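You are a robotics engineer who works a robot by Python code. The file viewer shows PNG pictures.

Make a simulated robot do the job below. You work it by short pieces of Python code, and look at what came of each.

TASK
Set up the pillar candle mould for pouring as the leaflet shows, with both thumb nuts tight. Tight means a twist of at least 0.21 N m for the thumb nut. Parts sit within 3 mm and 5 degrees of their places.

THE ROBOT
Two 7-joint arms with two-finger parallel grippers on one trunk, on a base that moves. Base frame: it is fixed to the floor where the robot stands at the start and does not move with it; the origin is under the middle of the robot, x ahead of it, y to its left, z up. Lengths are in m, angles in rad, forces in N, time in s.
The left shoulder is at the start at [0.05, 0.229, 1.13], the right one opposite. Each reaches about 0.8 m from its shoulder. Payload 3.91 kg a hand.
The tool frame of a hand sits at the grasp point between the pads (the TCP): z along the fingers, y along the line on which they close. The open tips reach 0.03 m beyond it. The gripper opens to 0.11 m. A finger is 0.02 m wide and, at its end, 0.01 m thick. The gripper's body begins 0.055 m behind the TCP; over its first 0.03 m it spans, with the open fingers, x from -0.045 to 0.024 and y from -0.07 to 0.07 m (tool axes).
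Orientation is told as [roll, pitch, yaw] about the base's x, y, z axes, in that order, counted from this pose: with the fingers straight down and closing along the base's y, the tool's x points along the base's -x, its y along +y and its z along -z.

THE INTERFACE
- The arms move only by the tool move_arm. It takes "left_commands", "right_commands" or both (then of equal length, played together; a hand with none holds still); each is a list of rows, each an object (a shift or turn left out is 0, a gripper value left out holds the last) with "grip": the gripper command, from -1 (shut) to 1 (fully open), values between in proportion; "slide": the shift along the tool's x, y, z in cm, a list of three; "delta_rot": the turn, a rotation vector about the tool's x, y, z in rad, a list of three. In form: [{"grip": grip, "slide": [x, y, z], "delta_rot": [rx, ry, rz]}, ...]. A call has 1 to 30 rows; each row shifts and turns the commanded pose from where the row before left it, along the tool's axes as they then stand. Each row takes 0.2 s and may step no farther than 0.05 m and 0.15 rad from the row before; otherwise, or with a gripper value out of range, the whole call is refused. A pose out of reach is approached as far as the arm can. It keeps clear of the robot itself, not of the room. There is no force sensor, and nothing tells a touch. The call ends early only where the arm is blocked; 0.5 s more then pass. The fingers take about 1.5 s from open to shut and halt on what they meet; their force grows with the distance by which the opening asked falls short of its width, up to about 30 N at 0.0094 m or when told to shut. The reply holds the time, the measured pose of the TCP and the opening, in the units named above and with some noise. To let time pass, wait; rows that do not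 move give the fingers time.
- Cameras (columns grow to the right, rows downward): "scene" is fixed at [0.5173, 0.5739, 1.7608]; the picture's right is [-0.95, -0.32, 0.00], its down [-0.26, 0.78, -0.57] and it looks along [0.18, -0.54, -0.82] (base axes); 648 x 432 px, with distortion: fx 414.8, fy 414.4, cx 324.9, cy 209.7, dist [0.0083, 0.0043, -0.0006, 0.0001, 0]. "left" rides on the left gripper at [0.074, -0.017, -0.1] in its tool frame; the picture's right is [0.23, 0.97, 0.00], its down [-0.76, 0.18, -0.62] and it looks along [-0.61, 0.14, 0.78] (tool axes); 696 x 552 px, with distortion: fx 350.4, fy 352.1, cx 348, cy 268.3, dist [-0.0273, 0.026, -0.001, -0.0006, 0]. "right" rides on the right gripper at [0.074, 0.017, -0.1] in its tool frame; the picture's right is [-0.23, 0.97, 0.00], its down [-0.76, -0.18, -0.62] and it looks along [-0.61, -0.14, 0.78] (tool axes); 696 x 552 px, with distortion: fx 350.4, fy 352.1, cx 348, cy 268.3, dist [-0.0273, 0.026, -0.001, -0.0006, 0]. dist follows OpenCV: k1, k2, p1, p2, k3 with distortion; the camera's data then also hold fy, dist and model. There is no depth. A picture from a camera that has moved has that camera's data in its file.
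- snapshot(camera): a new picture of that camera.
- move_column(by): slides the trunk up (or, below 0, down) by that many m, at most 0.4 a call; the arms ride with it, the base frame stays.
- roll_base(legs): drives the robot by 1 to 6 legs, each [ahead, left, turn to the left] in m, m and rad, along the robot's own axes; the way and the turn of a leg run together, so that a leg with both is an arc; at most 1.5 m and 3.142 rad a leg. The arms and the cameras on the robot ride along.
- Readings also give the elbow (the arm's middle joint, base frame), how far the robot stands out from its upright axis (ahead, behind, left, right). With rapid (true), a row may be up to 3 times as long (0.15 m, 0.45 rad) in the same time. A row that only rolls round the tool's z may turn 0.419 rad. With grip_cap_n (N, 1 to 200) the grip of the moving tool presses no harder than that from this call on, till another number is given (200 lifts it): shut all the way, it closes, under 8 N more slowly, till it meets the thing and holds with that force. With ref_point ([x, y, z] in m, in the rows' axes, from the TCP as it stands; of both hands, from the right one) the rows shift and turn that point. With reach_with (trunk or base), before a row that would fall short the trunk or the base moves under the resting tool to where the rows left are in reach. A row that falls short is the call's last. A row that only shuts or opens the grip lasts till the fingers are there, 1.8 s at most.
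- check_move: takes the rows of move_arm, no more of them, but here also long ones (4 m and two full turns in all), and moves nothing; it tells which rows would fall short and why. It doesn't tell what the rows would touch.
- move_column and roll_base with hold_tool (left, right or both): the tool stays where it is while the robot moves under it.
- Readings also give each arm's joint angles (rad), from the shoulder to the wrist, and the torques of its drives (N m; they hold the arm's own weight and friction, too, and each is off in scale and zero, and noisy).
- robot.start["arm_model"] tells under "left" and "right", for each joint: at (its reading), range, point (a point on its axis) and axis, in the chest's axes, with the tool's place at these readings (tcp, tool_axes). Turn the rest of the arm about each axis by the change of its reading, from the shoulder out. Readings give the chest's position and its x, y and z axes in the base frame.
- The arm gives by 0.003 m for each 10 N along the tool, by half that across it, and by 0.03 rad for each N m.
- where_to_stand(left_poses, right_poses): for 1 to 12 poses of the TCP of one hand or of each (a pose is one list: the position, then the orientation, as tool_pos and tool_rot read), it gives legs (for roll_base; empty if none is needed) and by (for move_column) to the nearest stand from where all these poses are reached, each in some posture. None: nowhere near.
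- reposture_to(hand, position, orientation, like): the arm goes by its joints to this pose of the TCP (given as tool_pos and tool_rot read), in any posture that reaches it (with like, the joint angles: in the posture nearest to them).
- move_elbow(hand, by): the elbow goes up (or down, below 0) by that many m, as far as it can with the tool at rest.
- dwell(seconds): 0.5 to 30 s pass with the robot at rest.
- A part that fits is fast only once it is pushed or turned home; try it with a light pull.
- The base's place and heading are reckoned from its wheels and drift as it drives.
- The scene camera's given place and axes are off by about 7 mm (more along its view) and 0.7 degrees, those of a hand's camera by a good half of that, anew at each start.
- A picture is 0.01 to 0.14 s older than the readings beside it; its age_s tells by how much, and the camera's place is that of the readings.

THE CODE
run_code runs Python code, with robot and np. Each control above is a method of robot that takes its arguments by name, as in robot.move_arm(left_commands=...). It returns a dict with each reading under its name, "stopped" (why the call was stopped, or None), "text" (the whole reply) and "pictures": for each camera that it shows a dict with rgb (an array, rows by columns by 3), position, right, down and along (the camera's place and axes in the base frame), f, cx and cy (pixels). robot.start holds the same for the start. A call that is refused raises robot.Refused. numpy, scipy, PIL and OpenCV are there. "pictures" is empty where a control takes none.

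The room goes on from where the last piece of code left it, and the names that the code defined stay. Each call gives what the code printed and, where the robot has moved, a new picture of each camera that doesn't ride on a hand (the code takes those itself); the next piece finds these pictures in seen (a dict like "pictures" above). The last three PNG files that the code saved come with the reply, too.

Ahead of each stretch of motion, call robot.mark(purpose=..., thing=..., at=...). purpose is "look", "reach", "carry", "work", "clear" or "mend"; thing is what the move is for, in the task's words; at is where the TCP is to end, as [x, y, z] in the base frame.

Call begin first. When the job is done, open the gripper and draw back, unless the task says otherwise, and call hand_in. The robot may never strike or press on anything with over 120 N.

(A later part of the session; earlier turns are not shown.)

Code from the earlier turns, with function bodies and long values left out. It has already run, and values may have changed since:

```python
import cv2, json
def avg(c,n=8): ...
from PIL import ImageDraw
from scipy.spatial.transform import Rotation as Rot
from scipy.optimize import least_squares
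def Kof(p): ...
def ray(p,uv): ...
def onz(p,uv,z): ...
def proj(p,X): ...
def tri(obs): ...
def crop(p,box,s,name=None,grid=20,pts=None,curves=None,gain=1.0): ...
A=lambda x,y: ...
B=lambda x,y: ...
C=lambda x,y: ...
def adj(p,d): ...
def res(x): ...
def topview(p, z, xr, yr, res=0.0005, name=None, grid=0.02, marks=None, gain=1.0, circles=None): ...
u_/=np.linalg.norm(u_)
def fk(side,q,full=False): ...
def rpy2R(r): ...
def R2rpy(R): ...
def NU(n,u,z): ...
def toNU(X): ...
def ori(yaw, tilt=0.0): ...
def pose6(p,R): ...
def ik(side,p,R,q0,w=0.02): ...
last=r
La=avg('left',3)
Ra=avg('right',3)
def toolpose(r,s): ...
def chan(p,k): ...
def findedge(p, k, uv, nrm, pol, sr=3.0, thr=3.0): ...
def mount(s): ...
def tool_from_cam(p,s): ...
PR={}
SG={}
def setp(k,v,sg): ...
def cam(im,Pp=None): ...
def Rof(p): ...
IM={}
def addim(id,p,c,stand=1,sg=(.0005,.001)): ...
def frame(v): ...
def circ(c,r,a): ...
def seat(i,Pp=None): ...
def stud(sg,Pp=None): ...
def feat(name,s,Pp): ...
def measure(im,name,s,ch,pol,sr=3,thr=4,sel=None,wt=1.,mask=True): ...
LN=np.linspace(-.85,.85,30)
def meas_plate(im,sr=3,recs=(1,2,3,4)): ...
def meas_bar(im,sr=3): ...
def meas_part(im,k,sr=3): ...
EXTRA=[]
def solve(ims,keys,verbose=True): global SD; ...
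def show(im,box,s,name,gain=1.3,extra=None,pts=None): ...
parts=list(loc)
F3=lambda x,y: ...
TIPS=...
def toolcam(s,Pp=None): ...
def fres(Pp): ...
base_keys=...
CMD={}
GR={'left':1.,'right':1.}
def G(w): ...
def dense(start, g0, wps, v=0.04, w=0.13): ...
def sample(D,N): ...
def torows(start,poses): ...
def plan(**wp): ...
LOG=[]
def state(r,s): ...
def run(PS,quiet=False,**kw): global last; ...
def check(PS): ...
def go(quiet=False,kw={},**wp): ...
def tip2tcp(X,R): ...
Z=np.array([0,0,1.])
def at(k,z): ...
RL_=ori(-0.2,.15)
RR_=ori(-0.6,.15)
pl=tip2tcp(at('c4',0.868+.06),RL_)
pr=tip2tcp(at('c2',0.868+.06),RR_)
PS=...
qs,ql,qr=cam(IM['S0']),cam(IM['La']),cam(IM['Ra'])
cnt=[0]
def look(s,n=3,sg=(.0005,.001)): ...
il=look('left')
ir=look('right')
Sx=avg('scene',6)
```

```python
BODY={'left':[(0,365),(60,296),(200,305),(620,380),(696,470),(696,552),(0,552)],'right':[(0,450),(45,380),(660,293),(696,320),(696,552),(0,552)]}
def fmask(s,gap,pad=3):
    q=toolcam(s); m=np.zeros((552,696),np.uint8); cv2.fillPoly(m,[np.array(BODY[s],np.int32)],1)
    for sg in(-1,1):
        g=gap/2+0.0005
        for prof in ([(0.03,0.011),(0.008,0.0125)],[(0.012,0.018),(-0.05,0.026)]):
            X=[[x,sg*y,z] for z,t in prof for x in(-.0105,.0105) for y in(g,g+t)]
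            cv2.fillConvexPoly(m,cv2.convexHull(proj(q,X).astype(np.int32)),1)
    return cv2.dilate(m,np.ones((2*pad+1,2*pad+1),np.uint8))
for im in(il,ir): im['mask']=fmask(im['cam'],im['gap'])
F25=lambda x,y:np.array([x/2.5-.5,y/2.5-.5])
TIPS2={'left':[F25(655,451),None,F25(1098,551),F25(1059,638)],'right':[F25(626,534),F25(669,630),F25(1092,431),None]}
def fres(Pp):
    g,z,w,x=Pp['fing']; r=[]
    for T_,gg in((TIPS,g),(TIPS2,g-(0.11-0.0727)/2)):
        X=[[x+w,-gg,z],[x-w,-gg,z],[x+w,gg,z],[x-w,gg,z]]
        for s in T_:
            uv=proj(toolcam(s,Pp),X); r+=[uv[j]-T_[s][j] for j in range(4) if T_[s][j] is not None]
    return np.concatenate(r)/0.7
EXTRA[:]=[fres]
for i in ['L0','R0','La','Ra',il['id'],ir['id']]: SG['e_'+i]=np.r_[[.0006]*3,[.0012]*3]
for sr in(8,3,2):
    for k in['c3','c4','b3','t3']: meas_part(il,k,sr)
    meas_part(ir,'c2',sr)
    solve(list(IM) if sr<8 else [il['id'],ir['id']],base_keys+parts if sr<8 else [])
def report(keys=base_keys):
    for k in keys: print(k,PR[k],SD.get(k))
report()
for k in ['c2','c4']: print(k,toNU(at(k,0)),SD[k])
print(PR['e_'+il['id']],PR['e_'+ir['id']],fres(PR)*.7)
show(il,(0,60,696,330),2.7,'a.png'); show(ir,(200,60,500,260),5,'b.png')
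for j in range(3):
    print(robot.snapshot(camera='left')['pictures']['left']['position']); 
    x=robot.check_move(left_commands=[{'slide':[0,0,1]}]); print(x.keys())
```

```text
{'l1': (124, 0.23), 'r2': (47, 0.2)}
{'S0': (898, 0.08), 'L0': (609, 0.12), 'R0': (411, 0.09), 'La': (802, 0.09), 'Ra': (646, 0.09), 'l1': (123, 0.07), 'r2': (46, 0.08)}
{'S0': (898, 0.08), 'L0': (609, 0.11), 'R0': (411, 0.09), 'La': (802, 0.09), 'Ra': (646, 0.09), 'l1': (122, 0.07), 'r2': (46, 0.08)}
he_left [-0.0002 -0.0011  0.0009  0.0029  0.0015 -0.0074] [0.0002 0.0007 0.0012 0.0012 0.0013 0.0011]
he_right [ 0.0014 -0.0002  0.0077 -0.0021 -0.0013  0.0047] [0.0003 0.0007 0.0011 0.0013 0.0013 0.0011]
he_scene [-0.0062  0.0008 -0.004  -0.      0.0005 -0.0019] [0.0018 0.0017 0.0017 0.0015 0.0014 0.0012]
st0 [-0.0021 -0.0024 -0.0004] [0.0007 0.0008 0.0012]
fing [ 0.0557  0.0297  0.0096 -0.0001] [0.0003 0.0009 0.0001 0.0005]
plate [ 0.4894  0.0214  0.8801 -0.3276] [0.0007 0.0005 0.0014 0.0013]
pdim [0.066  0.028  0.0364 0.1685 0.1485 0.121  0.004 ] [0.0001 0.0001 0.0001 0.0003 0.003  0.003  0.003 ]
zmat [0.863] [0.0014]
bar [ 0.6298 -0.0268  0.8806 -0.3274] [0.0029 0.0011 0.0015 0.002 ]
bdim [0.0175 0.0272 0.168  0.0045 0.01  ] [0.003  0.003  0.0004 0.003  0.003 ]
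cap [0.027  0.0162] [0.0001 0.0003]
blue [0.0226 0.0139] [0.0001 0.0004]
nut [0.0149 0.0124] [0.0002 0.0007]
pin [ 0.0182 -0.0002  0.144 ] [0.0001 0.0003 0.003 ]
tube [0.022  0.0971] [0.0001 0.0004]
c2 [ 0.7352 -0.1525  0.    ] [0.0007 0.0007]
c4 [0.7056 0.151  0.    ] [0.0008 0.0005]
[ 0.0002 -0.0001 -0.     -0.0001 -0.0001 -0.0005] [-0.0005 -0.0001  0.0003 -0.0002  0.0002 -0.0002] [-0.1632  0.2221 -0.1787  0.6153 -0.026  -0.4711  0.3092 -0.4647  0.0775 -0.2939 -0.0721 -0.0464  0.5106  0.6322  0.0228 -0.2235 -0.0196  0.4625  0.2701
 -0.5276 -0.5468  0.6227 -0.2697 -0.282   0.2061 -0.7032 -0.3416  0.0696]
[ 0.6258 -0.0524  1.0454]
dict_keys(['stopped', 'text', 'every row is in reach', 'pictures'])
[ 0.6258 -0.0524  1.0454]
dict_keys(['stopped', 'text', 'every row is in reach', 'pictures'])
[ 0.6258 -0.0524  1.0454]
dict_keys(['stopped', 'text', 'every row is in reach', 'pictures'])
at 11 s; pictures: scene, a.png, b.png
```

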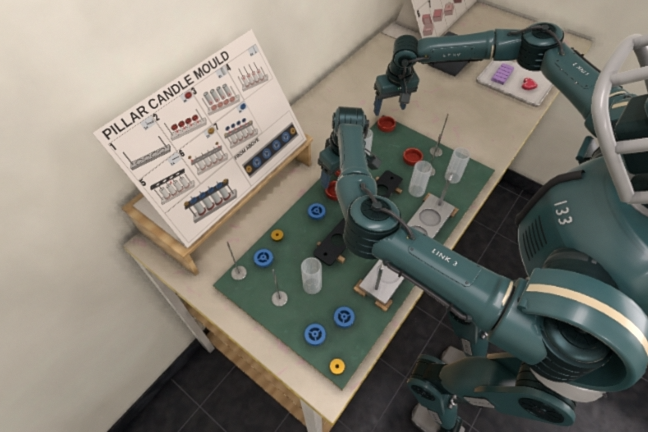

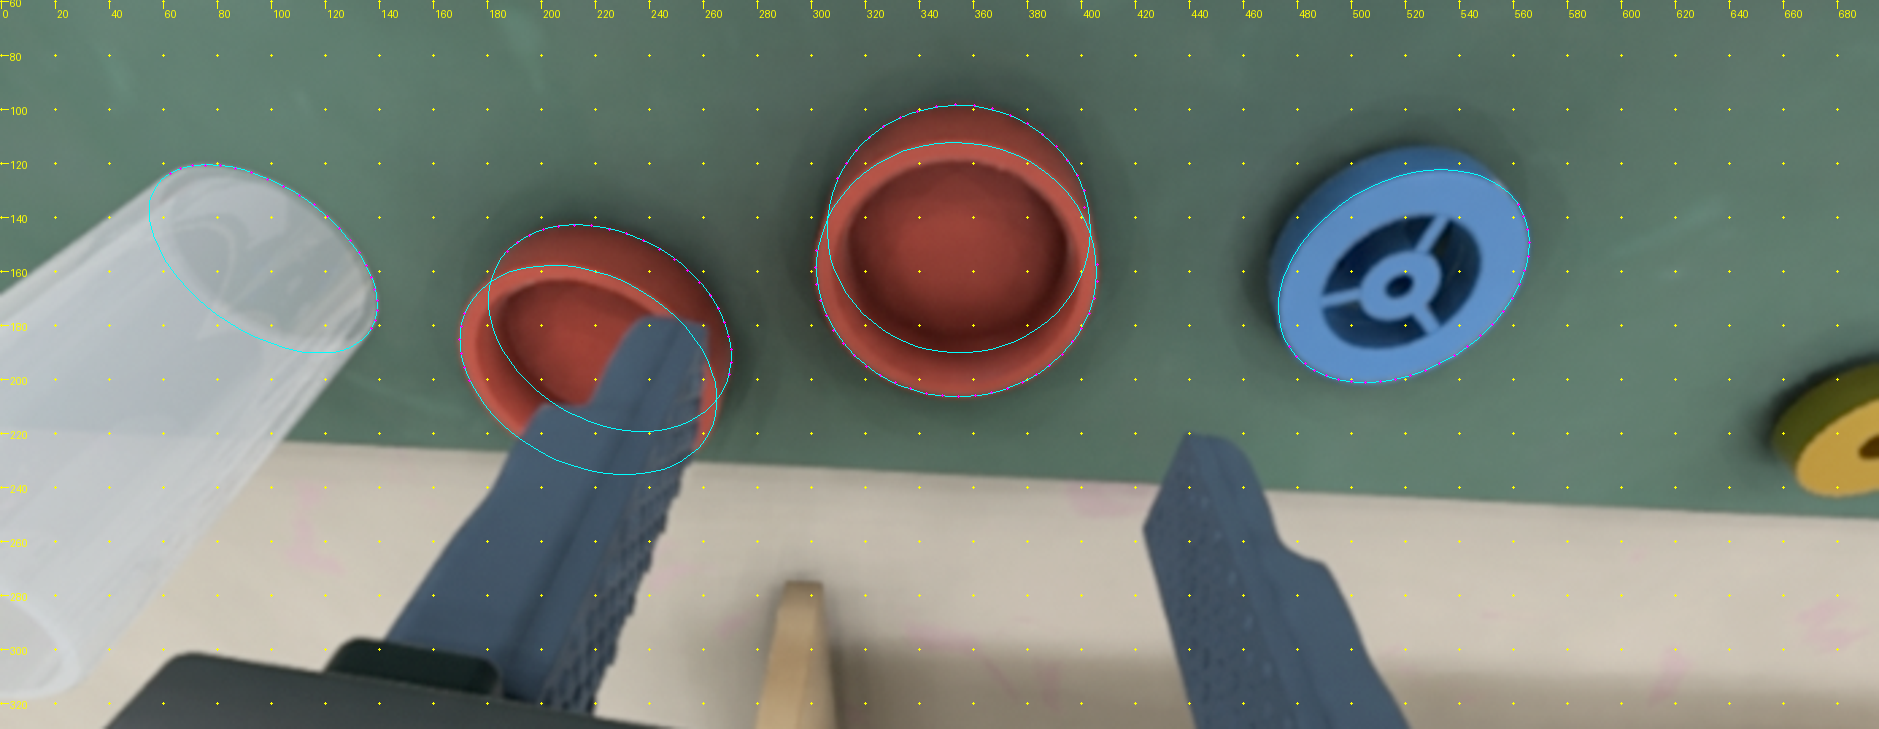

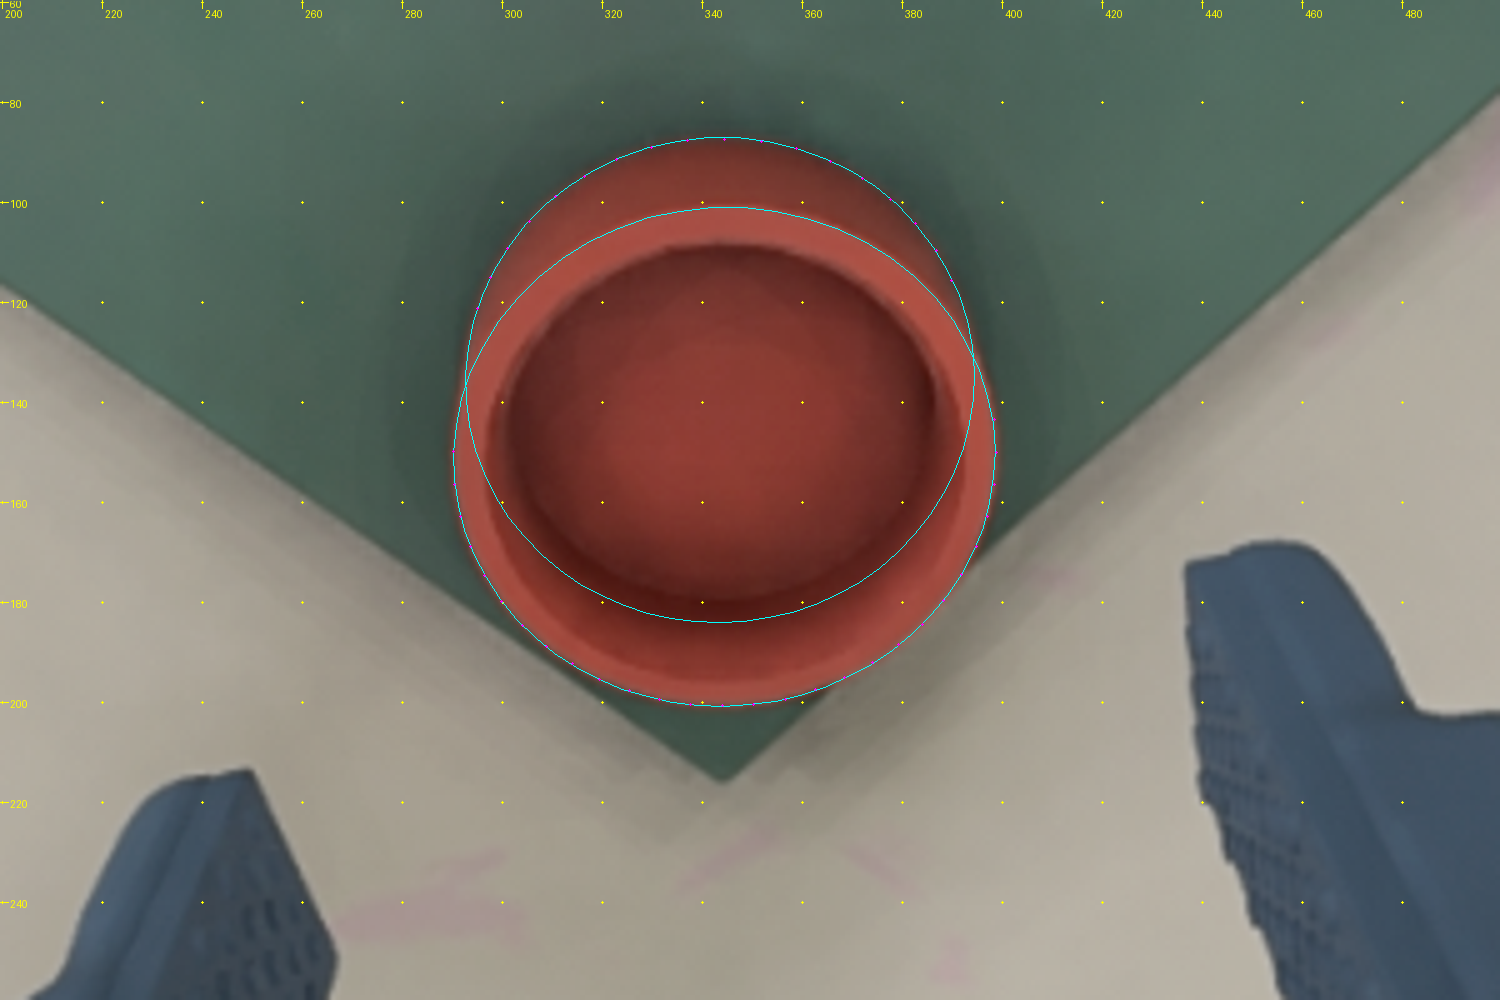

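```python
def truetool(im):
    q=cam(im); t=toolcam(im['cam']); R=q['_R']@t['_R'].T; return q['position']-R@t['position'],R
def tocmd(im,p,R):
    # command that brings the true tool to p,R given the picture im
    Pt,Rt=truetool(im); Pc,Rc=im['cmd']
    return Pc+(p-Pt),R@Rt.T@Rc
zm=PR['zmat'][0]
def grasp_pose(k,R,zt,zc=None):
    # tips' middle zt above the mat; the pads' centre line crosses the part's axis at zc
    zc=zt+0.004 if zc is None else zc; zm=PR['zmat'][0]
    d=R[:,2]; tip=at(k,zm+zc)+d*((zt-zc)/d[2]); return tip2tcp(tip,R)
gl=tocmd(il,grasp_pose('c4',RL_,.007),RL_); gr=tocmd(ir,grasp_pose('c2',RR_,.007),RR_)
print(toNU(gl[0]-CMD['left'][0]),toNU(gr[0]-CMD['right'][0]))
def shut(PS,g=-1.):
    return {s:p+[(p[-1][0],p[-1][1],g)] for s,p in PS.items()}
robot.mark(purpose='reach',thing='red caps',at=[float(x) for x in gl[0]])
run(shut(plan(left=[dict(p=gl[0],R=gl[1],v=.02)],right=[dict(p=gr[0],R=gr[1],v=.02)])))
hl=look('left'); hr=look('right')
crop(hl['p'],(150,100,550,380),4,'a.png',gain=1.3); crop(hr['p'],(150,100,550,380),4,'b.png',gain=1.3)
```

```text
[ 0.0029  0.0009 -0.0579] [ 0.0028 -0.001  -0.0572]
t 13.6 rows 6 chest [0.1619, 0.1, 1.2015]
left NUz [0.7016 0.152  0.9003] err mm [-0.7  0.3  0.5] rot mrad [ 1. -0. -2.] gap 0.0522 q [ 1.45 -0.02 -1.79  0.88 -1.63  1.21 -2.45] tq [16.57 -0.21  4.82  0.29  0.06 -0.23 -0.02] elb [0.47 0.37 1.16]
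right NUz [ 0.7319 -0.1516  0.9012] err mm [ 0.4 -0.6  0.7] rot mrad [ 0.  5. -1.] gap 0.0527 q [ 1.48  0.66 -1.8   1.08 -1.63  1.21 -2.04] tq [13.51  0.55  6.29 -0.9  -0.17 -0.12  0.02] elb [ 0.44 -0.25  1.17]
l3 cam-tool err mm [-0.4 -0.5  0.8] mrad [ 0.9 -0.5 -1.5]
r4 cam-tool err mm [ 0.6  0.3 -1.6] mrad [ 0.6  0.2 -1.2]
at 14 s; pictures: scene, a.png, b.png
```

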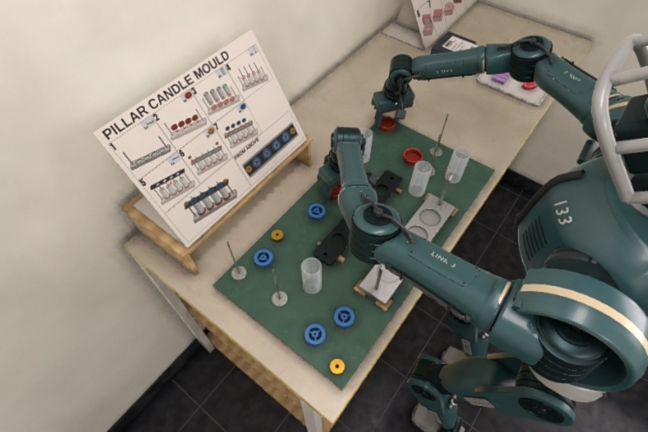

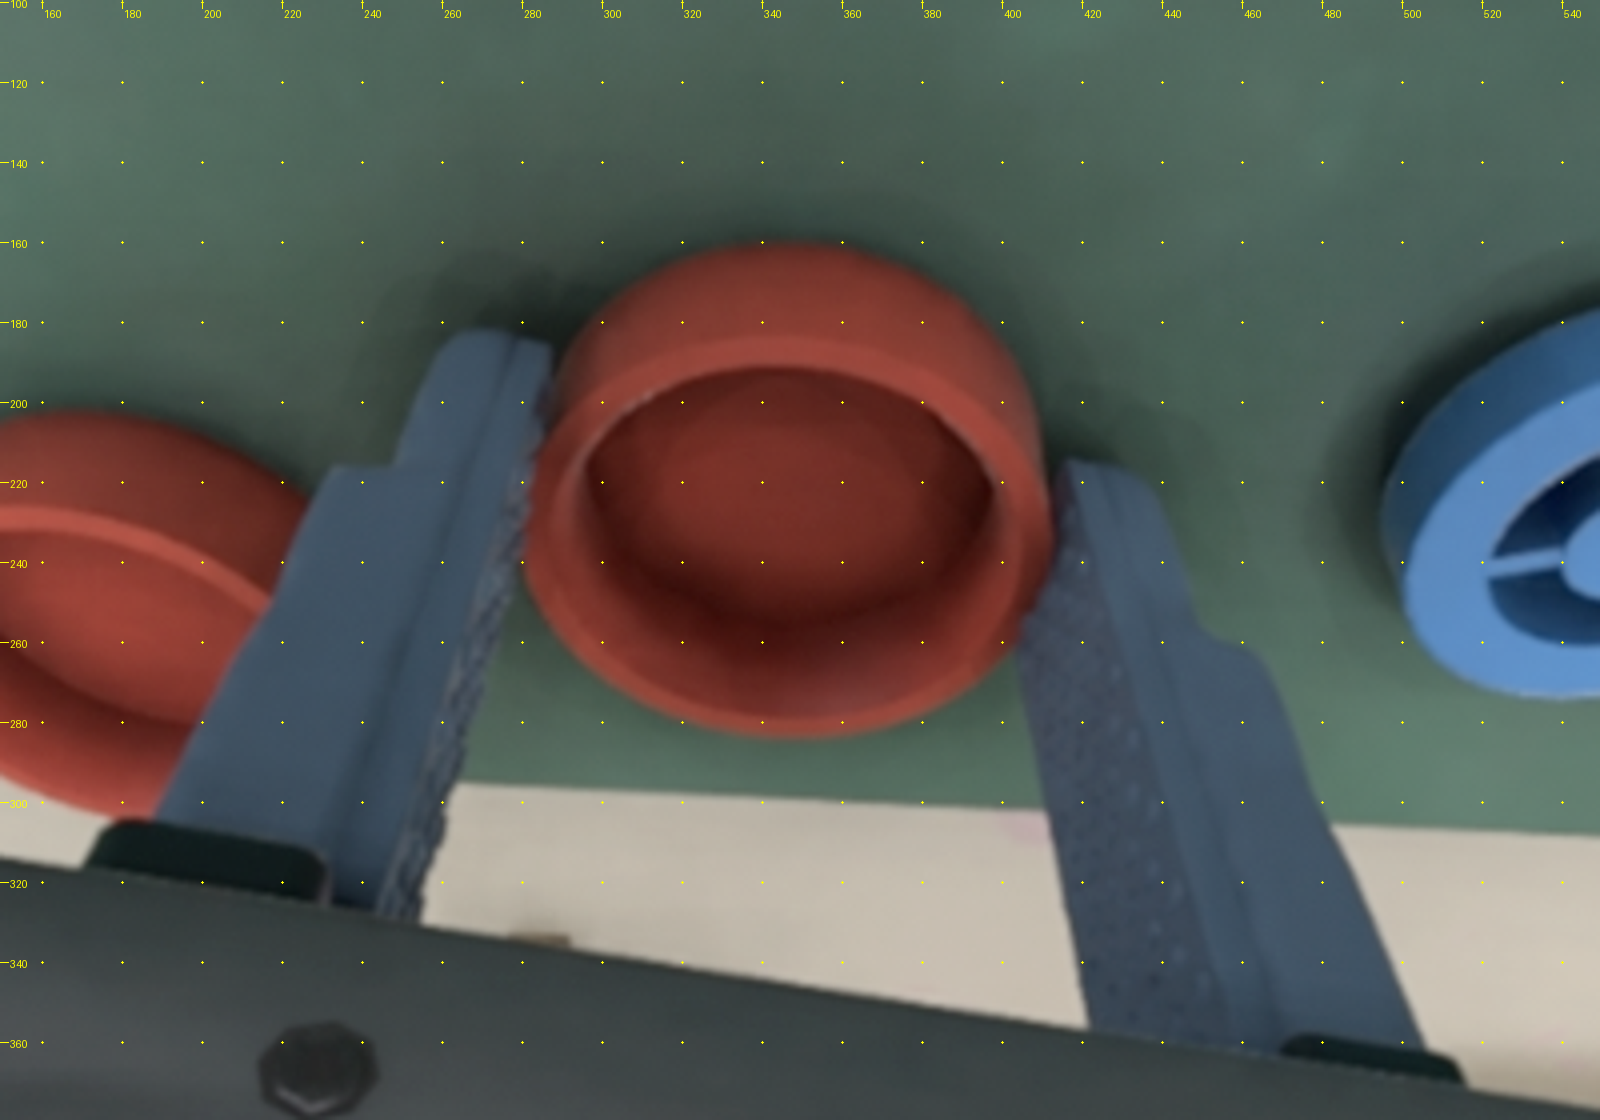

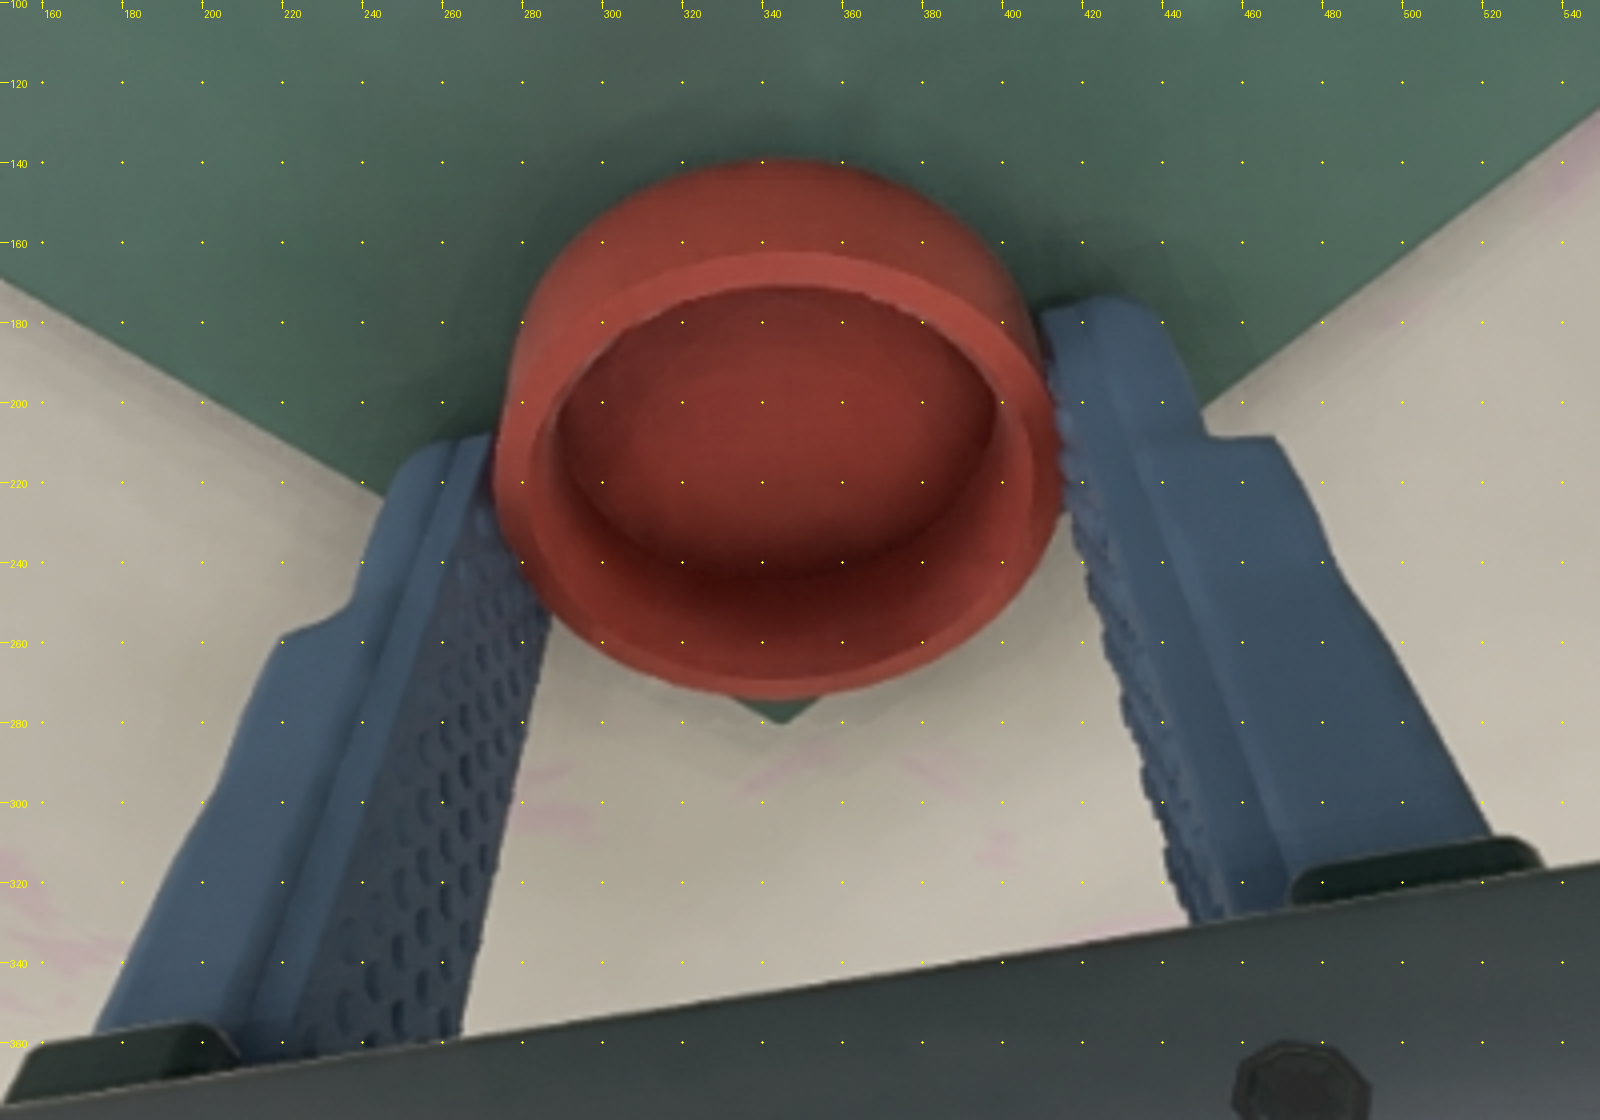

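```python
def hframe(x):
    # x: bottom centre (tool), rotvec xy ; part's up axis is -z of the tool at zero
    return x[:3],Rot.from_rotvec([x[3],x[4],0]).as_matrix()@np.diag([1.,-1,-1])
def hcirc(x,r,h,a):
    o,M=hframe(x); return o+np.c_[r*np.cos(a),r*np.sin(a),np.full(len(a),h)]@M.T
def held_init(im,Xb):
    Pt,Rt=truetool(im); up=Rt.T@Z; ax=np.cross([0,0,-1.],up); ax*=np.arcsin(min(1,np.linalg.norm(ax)))/max(np.linalg.norm(ax),1e-9)
    return np.r_[Rt.T@(Xb-Pt),ax[:2]]
def fitheld(im,spec,x0,srs=(10,5,3,2),sg=(.005,.002,.005,.03,.15),name=None,box=(200,60,500,340),pad=1,sc=4,usemask=True):
    q=toolcam(im['cam']); x=np.array(x0,float); M=fmask(im['cam'],im['gap'],pad); a=np.linspace(0,2*np.pi,90,endpoint=False); sg=np.array(sg)
    for sr in srs:
        ob=[]
        for r,h,ch,pol,sel,thr in spec:
            X=hcirc(x,r,h,a); uv=proj(q,X); t=proj(q,hcirc(x,r,h,a+1e-3))-uv; t/=np.linalg.norm(t,axis=1)[:,None]
            Xo=hcirc(x,r+1e-4,h,a); nr=np.c_[t[:,1],-t[:,0]]; nr*=np.sign(((proj(q,Xo)-uv)*nr).sum(1))[:,None]
            if sr>4 and ch=='lum' and len(spec)>2 and spec[0][2]!='lum': continue
            m,ok,st=findedge(im['p'],ch,uv,nr,pol,sr,thr)
            fc=((q['position']-X)*(Xo-X)*1e4).sum(1)/np.linalg.norm(q['position']-X,axis=1)
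            if sel=='far': ok&=fc<-0.03
            if sel=='near': ok&=fc>0.03
            if usemask: ok&=M[np.clip(uv[:,1],0,551).astype(int),np.clip(uv[:,0],0,695).astype(int)]==0
            if ok.sum()>3: ob.append((r,h,a[ok],m[ok],nr[ok]))
        def rr(x): return np.concatenate([((proj(q,hcirc(x,r,h,s_))-m)*nr).sum(1) for r,h,s_,m,nr in ob])
        c=max(.4,sr/5)
        def f(x):
            r=rr(x); return np.r_[np.sign(r)*c*np.sqrt(np.log1p((r/c)**2))/0.6,(x-x0)/sg]
        s=least_squares(f,x,x_scale=sg); x=s.x
    sd=np.sqrt(np.diag(np.linalg.inv(s.jac.T@s.jac)))
    print('held',im['id'],'mm',(x[:3]*1e3).round(2),'rot',x[3:].round(3),'sd',(sd*1e3).round(1),'n',len(rr(x)),'med',np.median(abs(rr(x))).round(2))
    if name:
        I=crop(im['p'],box,sc,None,gain=1.3,curves=[proj(q,hcirc(x,sp[0],sp[1],np.linspace(0,2*np.pi,80))) for sp in spec]); d=ImageDraw.Draw(I)
        for o in ob:
            for u,w in o[3]:
                a_,b_=(u-box[0]+.5)*sc,(w-box[1]+.5)*sc; d.ellipse([a_-1,b_-1,a_+1,b_+1],fill=(255,0,255))
        I.save(name)
    return x
CAP=[(.027,0,'red',-1,'near',8),(.027,.016,'red',-1,'far',8),(.027,.016,'lum',-1,'near',2),(.0238,.016,'lum',1,'near',2)]
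xl0=held_init(hl,at('c4',zm)); xr0=held_init(hr,at('c2',zm)); print(xl0,xr0)
xl=fitheld(hl,CAP,xl0,name='a.png'); xr=fitheld(hr,CAP,xr0,srs=(16,10,5,3,2),name='b.png')
def world_of(im,x):
    Pt,Rt=truetool(im); o,M=hframe(x); return Pt+Rt@o,Rt@M[:,2]
for im,x,k in((hl,xl,'c4'),(hr,xr,'c2')):
    o,up=world_of(im,x); print(toNU(o-at(k,zm)),toNU(up))
```

```text
[0.002  0.0004 0.0377 0.0017 0.1501] [0.0017 0.0001 0.0361 0.0018 0.1467]
held l3 mm [-2.25  0.06 36.99] rot [0.001 0.145] sd [0.1 0.1 0.2 3.7 2.8] n 128 med 0.11
held r4 mm [ 1.82 -0.14 36.98] rot [-0.     0.141] sd [0.1 0.1 0.2 3.9 2.7] n 126 med 0.1
[ 0.004  -0.0012  0.0014] [-0.0054  0.0004  1.    ]
[-0.0002 -0.0002 -0.0009] [-0.0058  0.0018  1.    ]
at 14 s; pictures: a.png, b.png
```

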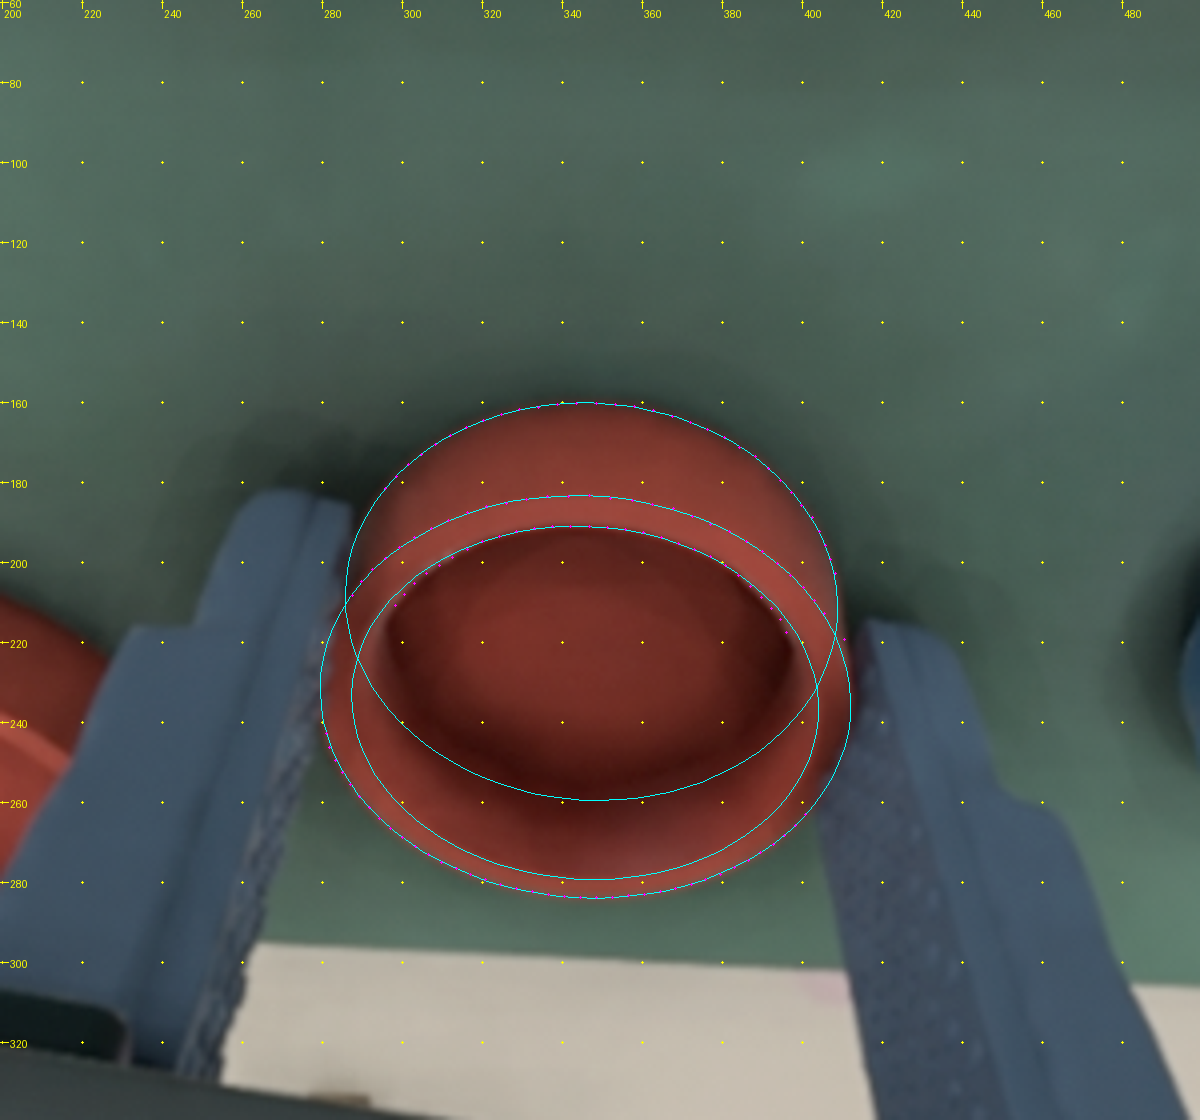

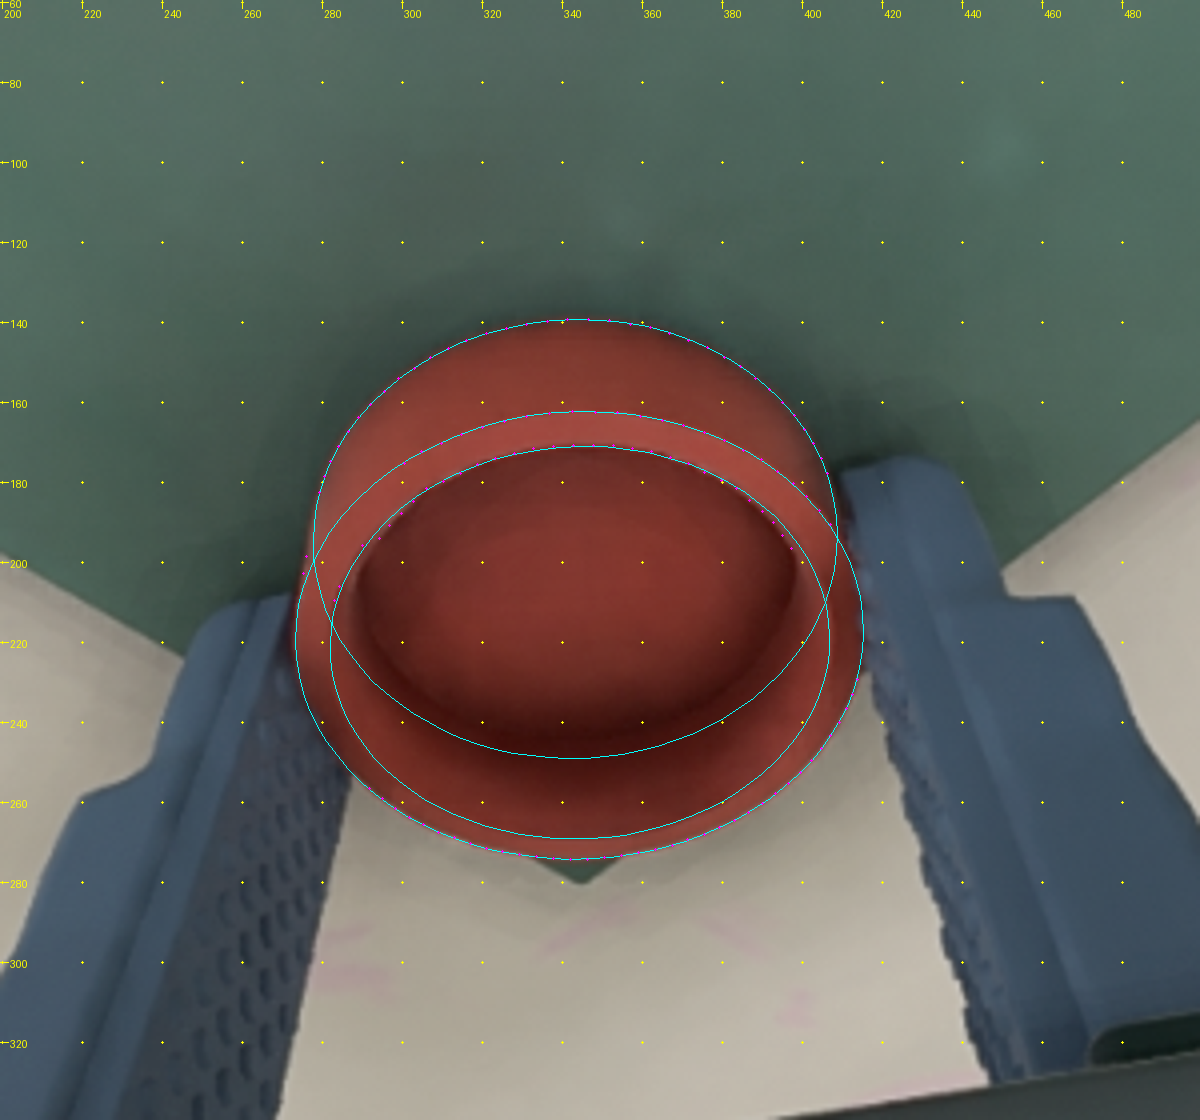

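```python
def place_pose(x,Xb,yaw,tilt):
    # tool pose that sets the held part (pose x) upright with its bottom centre at Xb
    R=ori(yaw,tilt); o,M=hframe(x); up=R@M[:,2]; ax=np.cross(up,Z)
    R=Rot.from_rotvec(ax).as_matrix()@R
    return Xb-R@o,R
p4,R4=place_pose(xl,seat(4)+0.04*Z,np.pi/2,.15)
c0=CMD['left'][0]
PS=plan(left=[dict(p=c0+0.07*Z,b=.04),dict(p=p4+0.035*Z-0.005*u_,R=R4,b=.03),dict(p=p4,v=.025)])
check(PS)
robot.mark(purpose='carry',thing='red cap',at=[float(x) for x in p4])
run(PS)
il=look('left'); il['mask']=fmask('left',il['gap'])
xl=fitheld(il,CAP,xl,srs=(5,3,2))
def maskheld(im,x,circs,pad=4):
    q=toolcam(im['cam']); a=np.linspace(0,2*np.pi,40)
    uv=np.vstack([proj(q,hcirc(x,r,h,a)) for r,h in circs]); m=np.zeros((552,696),np.uint8)
    cv2.fillConvexPoly(m,cv2.convexHull(uv.astype(np.int32)),1); m=cv2.dilate(m,np.ones((2*pad+1,2*pad+1),np.uint8))
    im['mask']=np.maximum(im.get('mask',fmask(im['cam'],im['gap'])),m)
maskheld(il,xl,[(.027,0),(.027,.016)])
for sr in (7,3,2):
    meas_plate(il,sr); solve([il['id']],[])
print(PR['e_'+il['id']]); show(il,(0,0,696,400),2.7,'a.png')
```

```text
18 rows: every row is in reach
t 17.6 rows 18 chest [0.1605, 0.1, 1.199]
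left NUz [0.4543 0.2699 0.9571] err mm [-2.3  0.6  0.7] rot mrad [-1. -4. -1.] gap 0.0522 q [ 1.69  0.53 -1.88  2.14 -1.63  1.45 -0.02] tq [11.51  0.03  5.74  0.65  0.09 -0.02 -0.03] elb [0.43 0.53 1.22]
l5 cam-tool err mm [-1.4 -0.4  0.5] mrad [ 0.9 -1.3 -1.3]
held l5 mm [-2.68  0.23 37.68] rot [-0.003  0.14 ] sd [0.1 0.1 0.2 4.4 3.4] n 116 med 0.12
{'l5': (52, 0.41)}
{'l5': (54, 0.39)}
{'l5': (54, 0.39)}
[ 0.0006 -0.0006  0.0001 -0.0004 -0.0004 -0.0002]
at 18 s; pictures: scene, a.png
```

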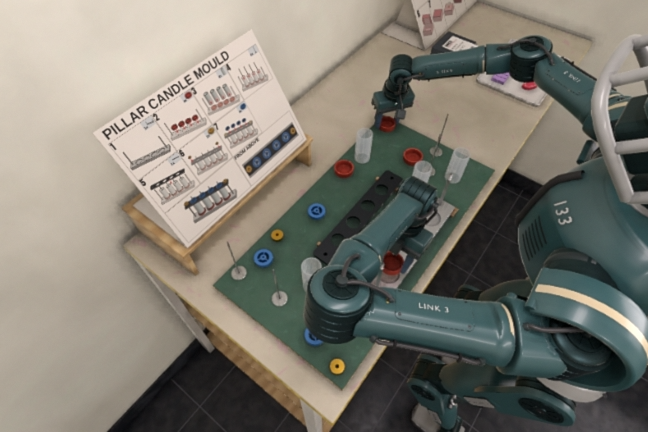

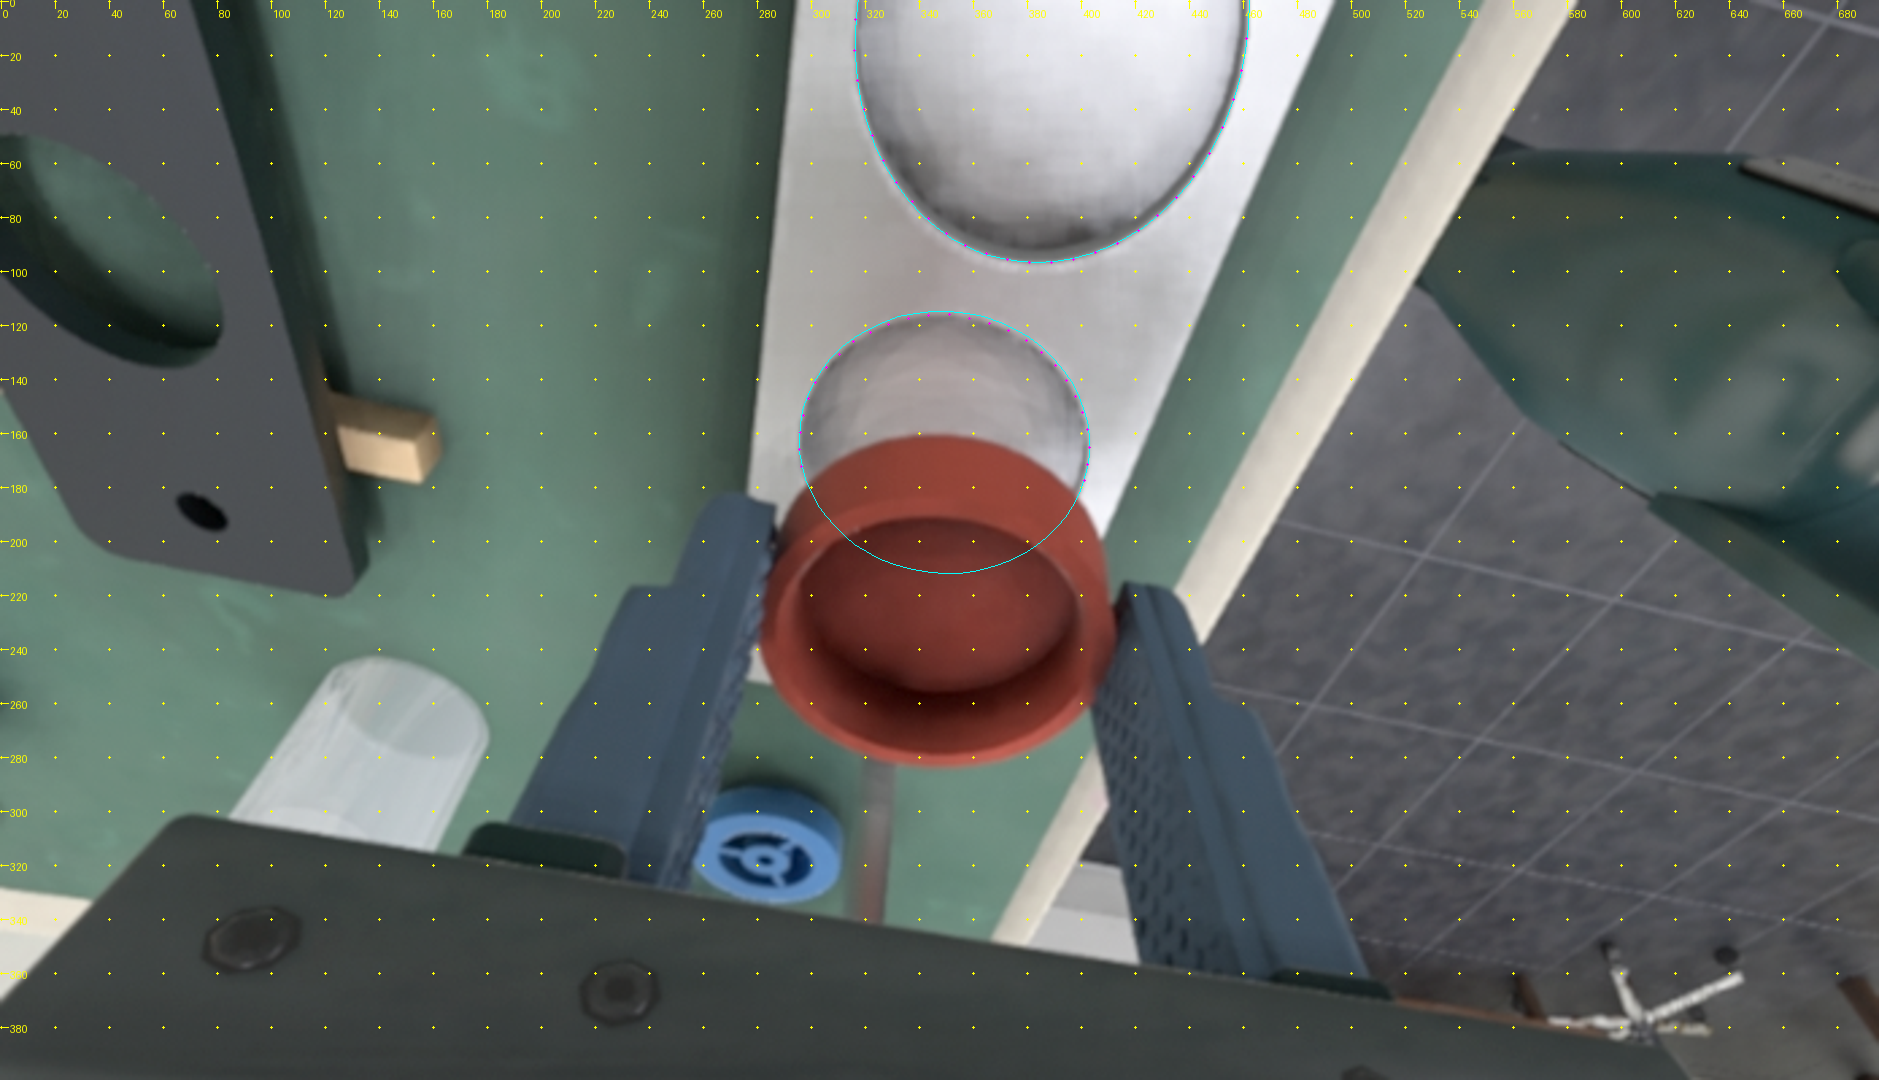

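```python
_measure=measure
def measure(im,name,s,ch,pol,sr=3,thr=4,sel=None,wt=1.,mask=True):
    q=cam(im); X=feat(name,s,PR); c=(X-q['position'])@q['_R']
    k=(c[:,2]>0.03)&(abs(c[:,0])<1.1*c[:,2])&(abs(c[:,1])<0.9*c[:,2])
    if k.sum()<5: im['obs'].pop(name,None); return
    _measure(im,name,s[k],ch,pol,sr,thr,sel,wt,mask)
LN2=np.linspace(-.95,.95,100); AN2=np.linspace(0,2*np.pi,72,endpoint=False)
def meas_plate_close(im,sr=3,recs=(1,2,3,4)):
    for i in recs: measure(im,f'rec:{i}',AN2,'lum',+1,sr,5,sel='far')
    for w in 'fnlr': measure(im,'pe:'+w,LN2 if w in 'fn' else LN[::2]*.4,'lum',-1,sr,12,sel='far')
for sr in (3,2):
    meas_plate_close(il,sr); meas_bar(il,sr); meas_part(il,'t4',sr); meas_part(il,'b1',sr); solve([il['id']],[])
print(PR['e_'+il['id']])
o=seat(3); a=np.linspace(0,2*np.pi,80)
show(il,(280,0,510,180),8,'a.png',gain=1,extra=[circ(o-.004*Z,.0275,a)])
crop(il['p'],(280,0,510,180),8,'b.png')
```

```text
{'l5': (131, 0.15)}
{'l5': (130, 0.15)}
[ 0.0007 -0.0006  0.0002 -0.0004  0.0004 -0.0002]
at 18 s; pictures: a.png, b.png
```

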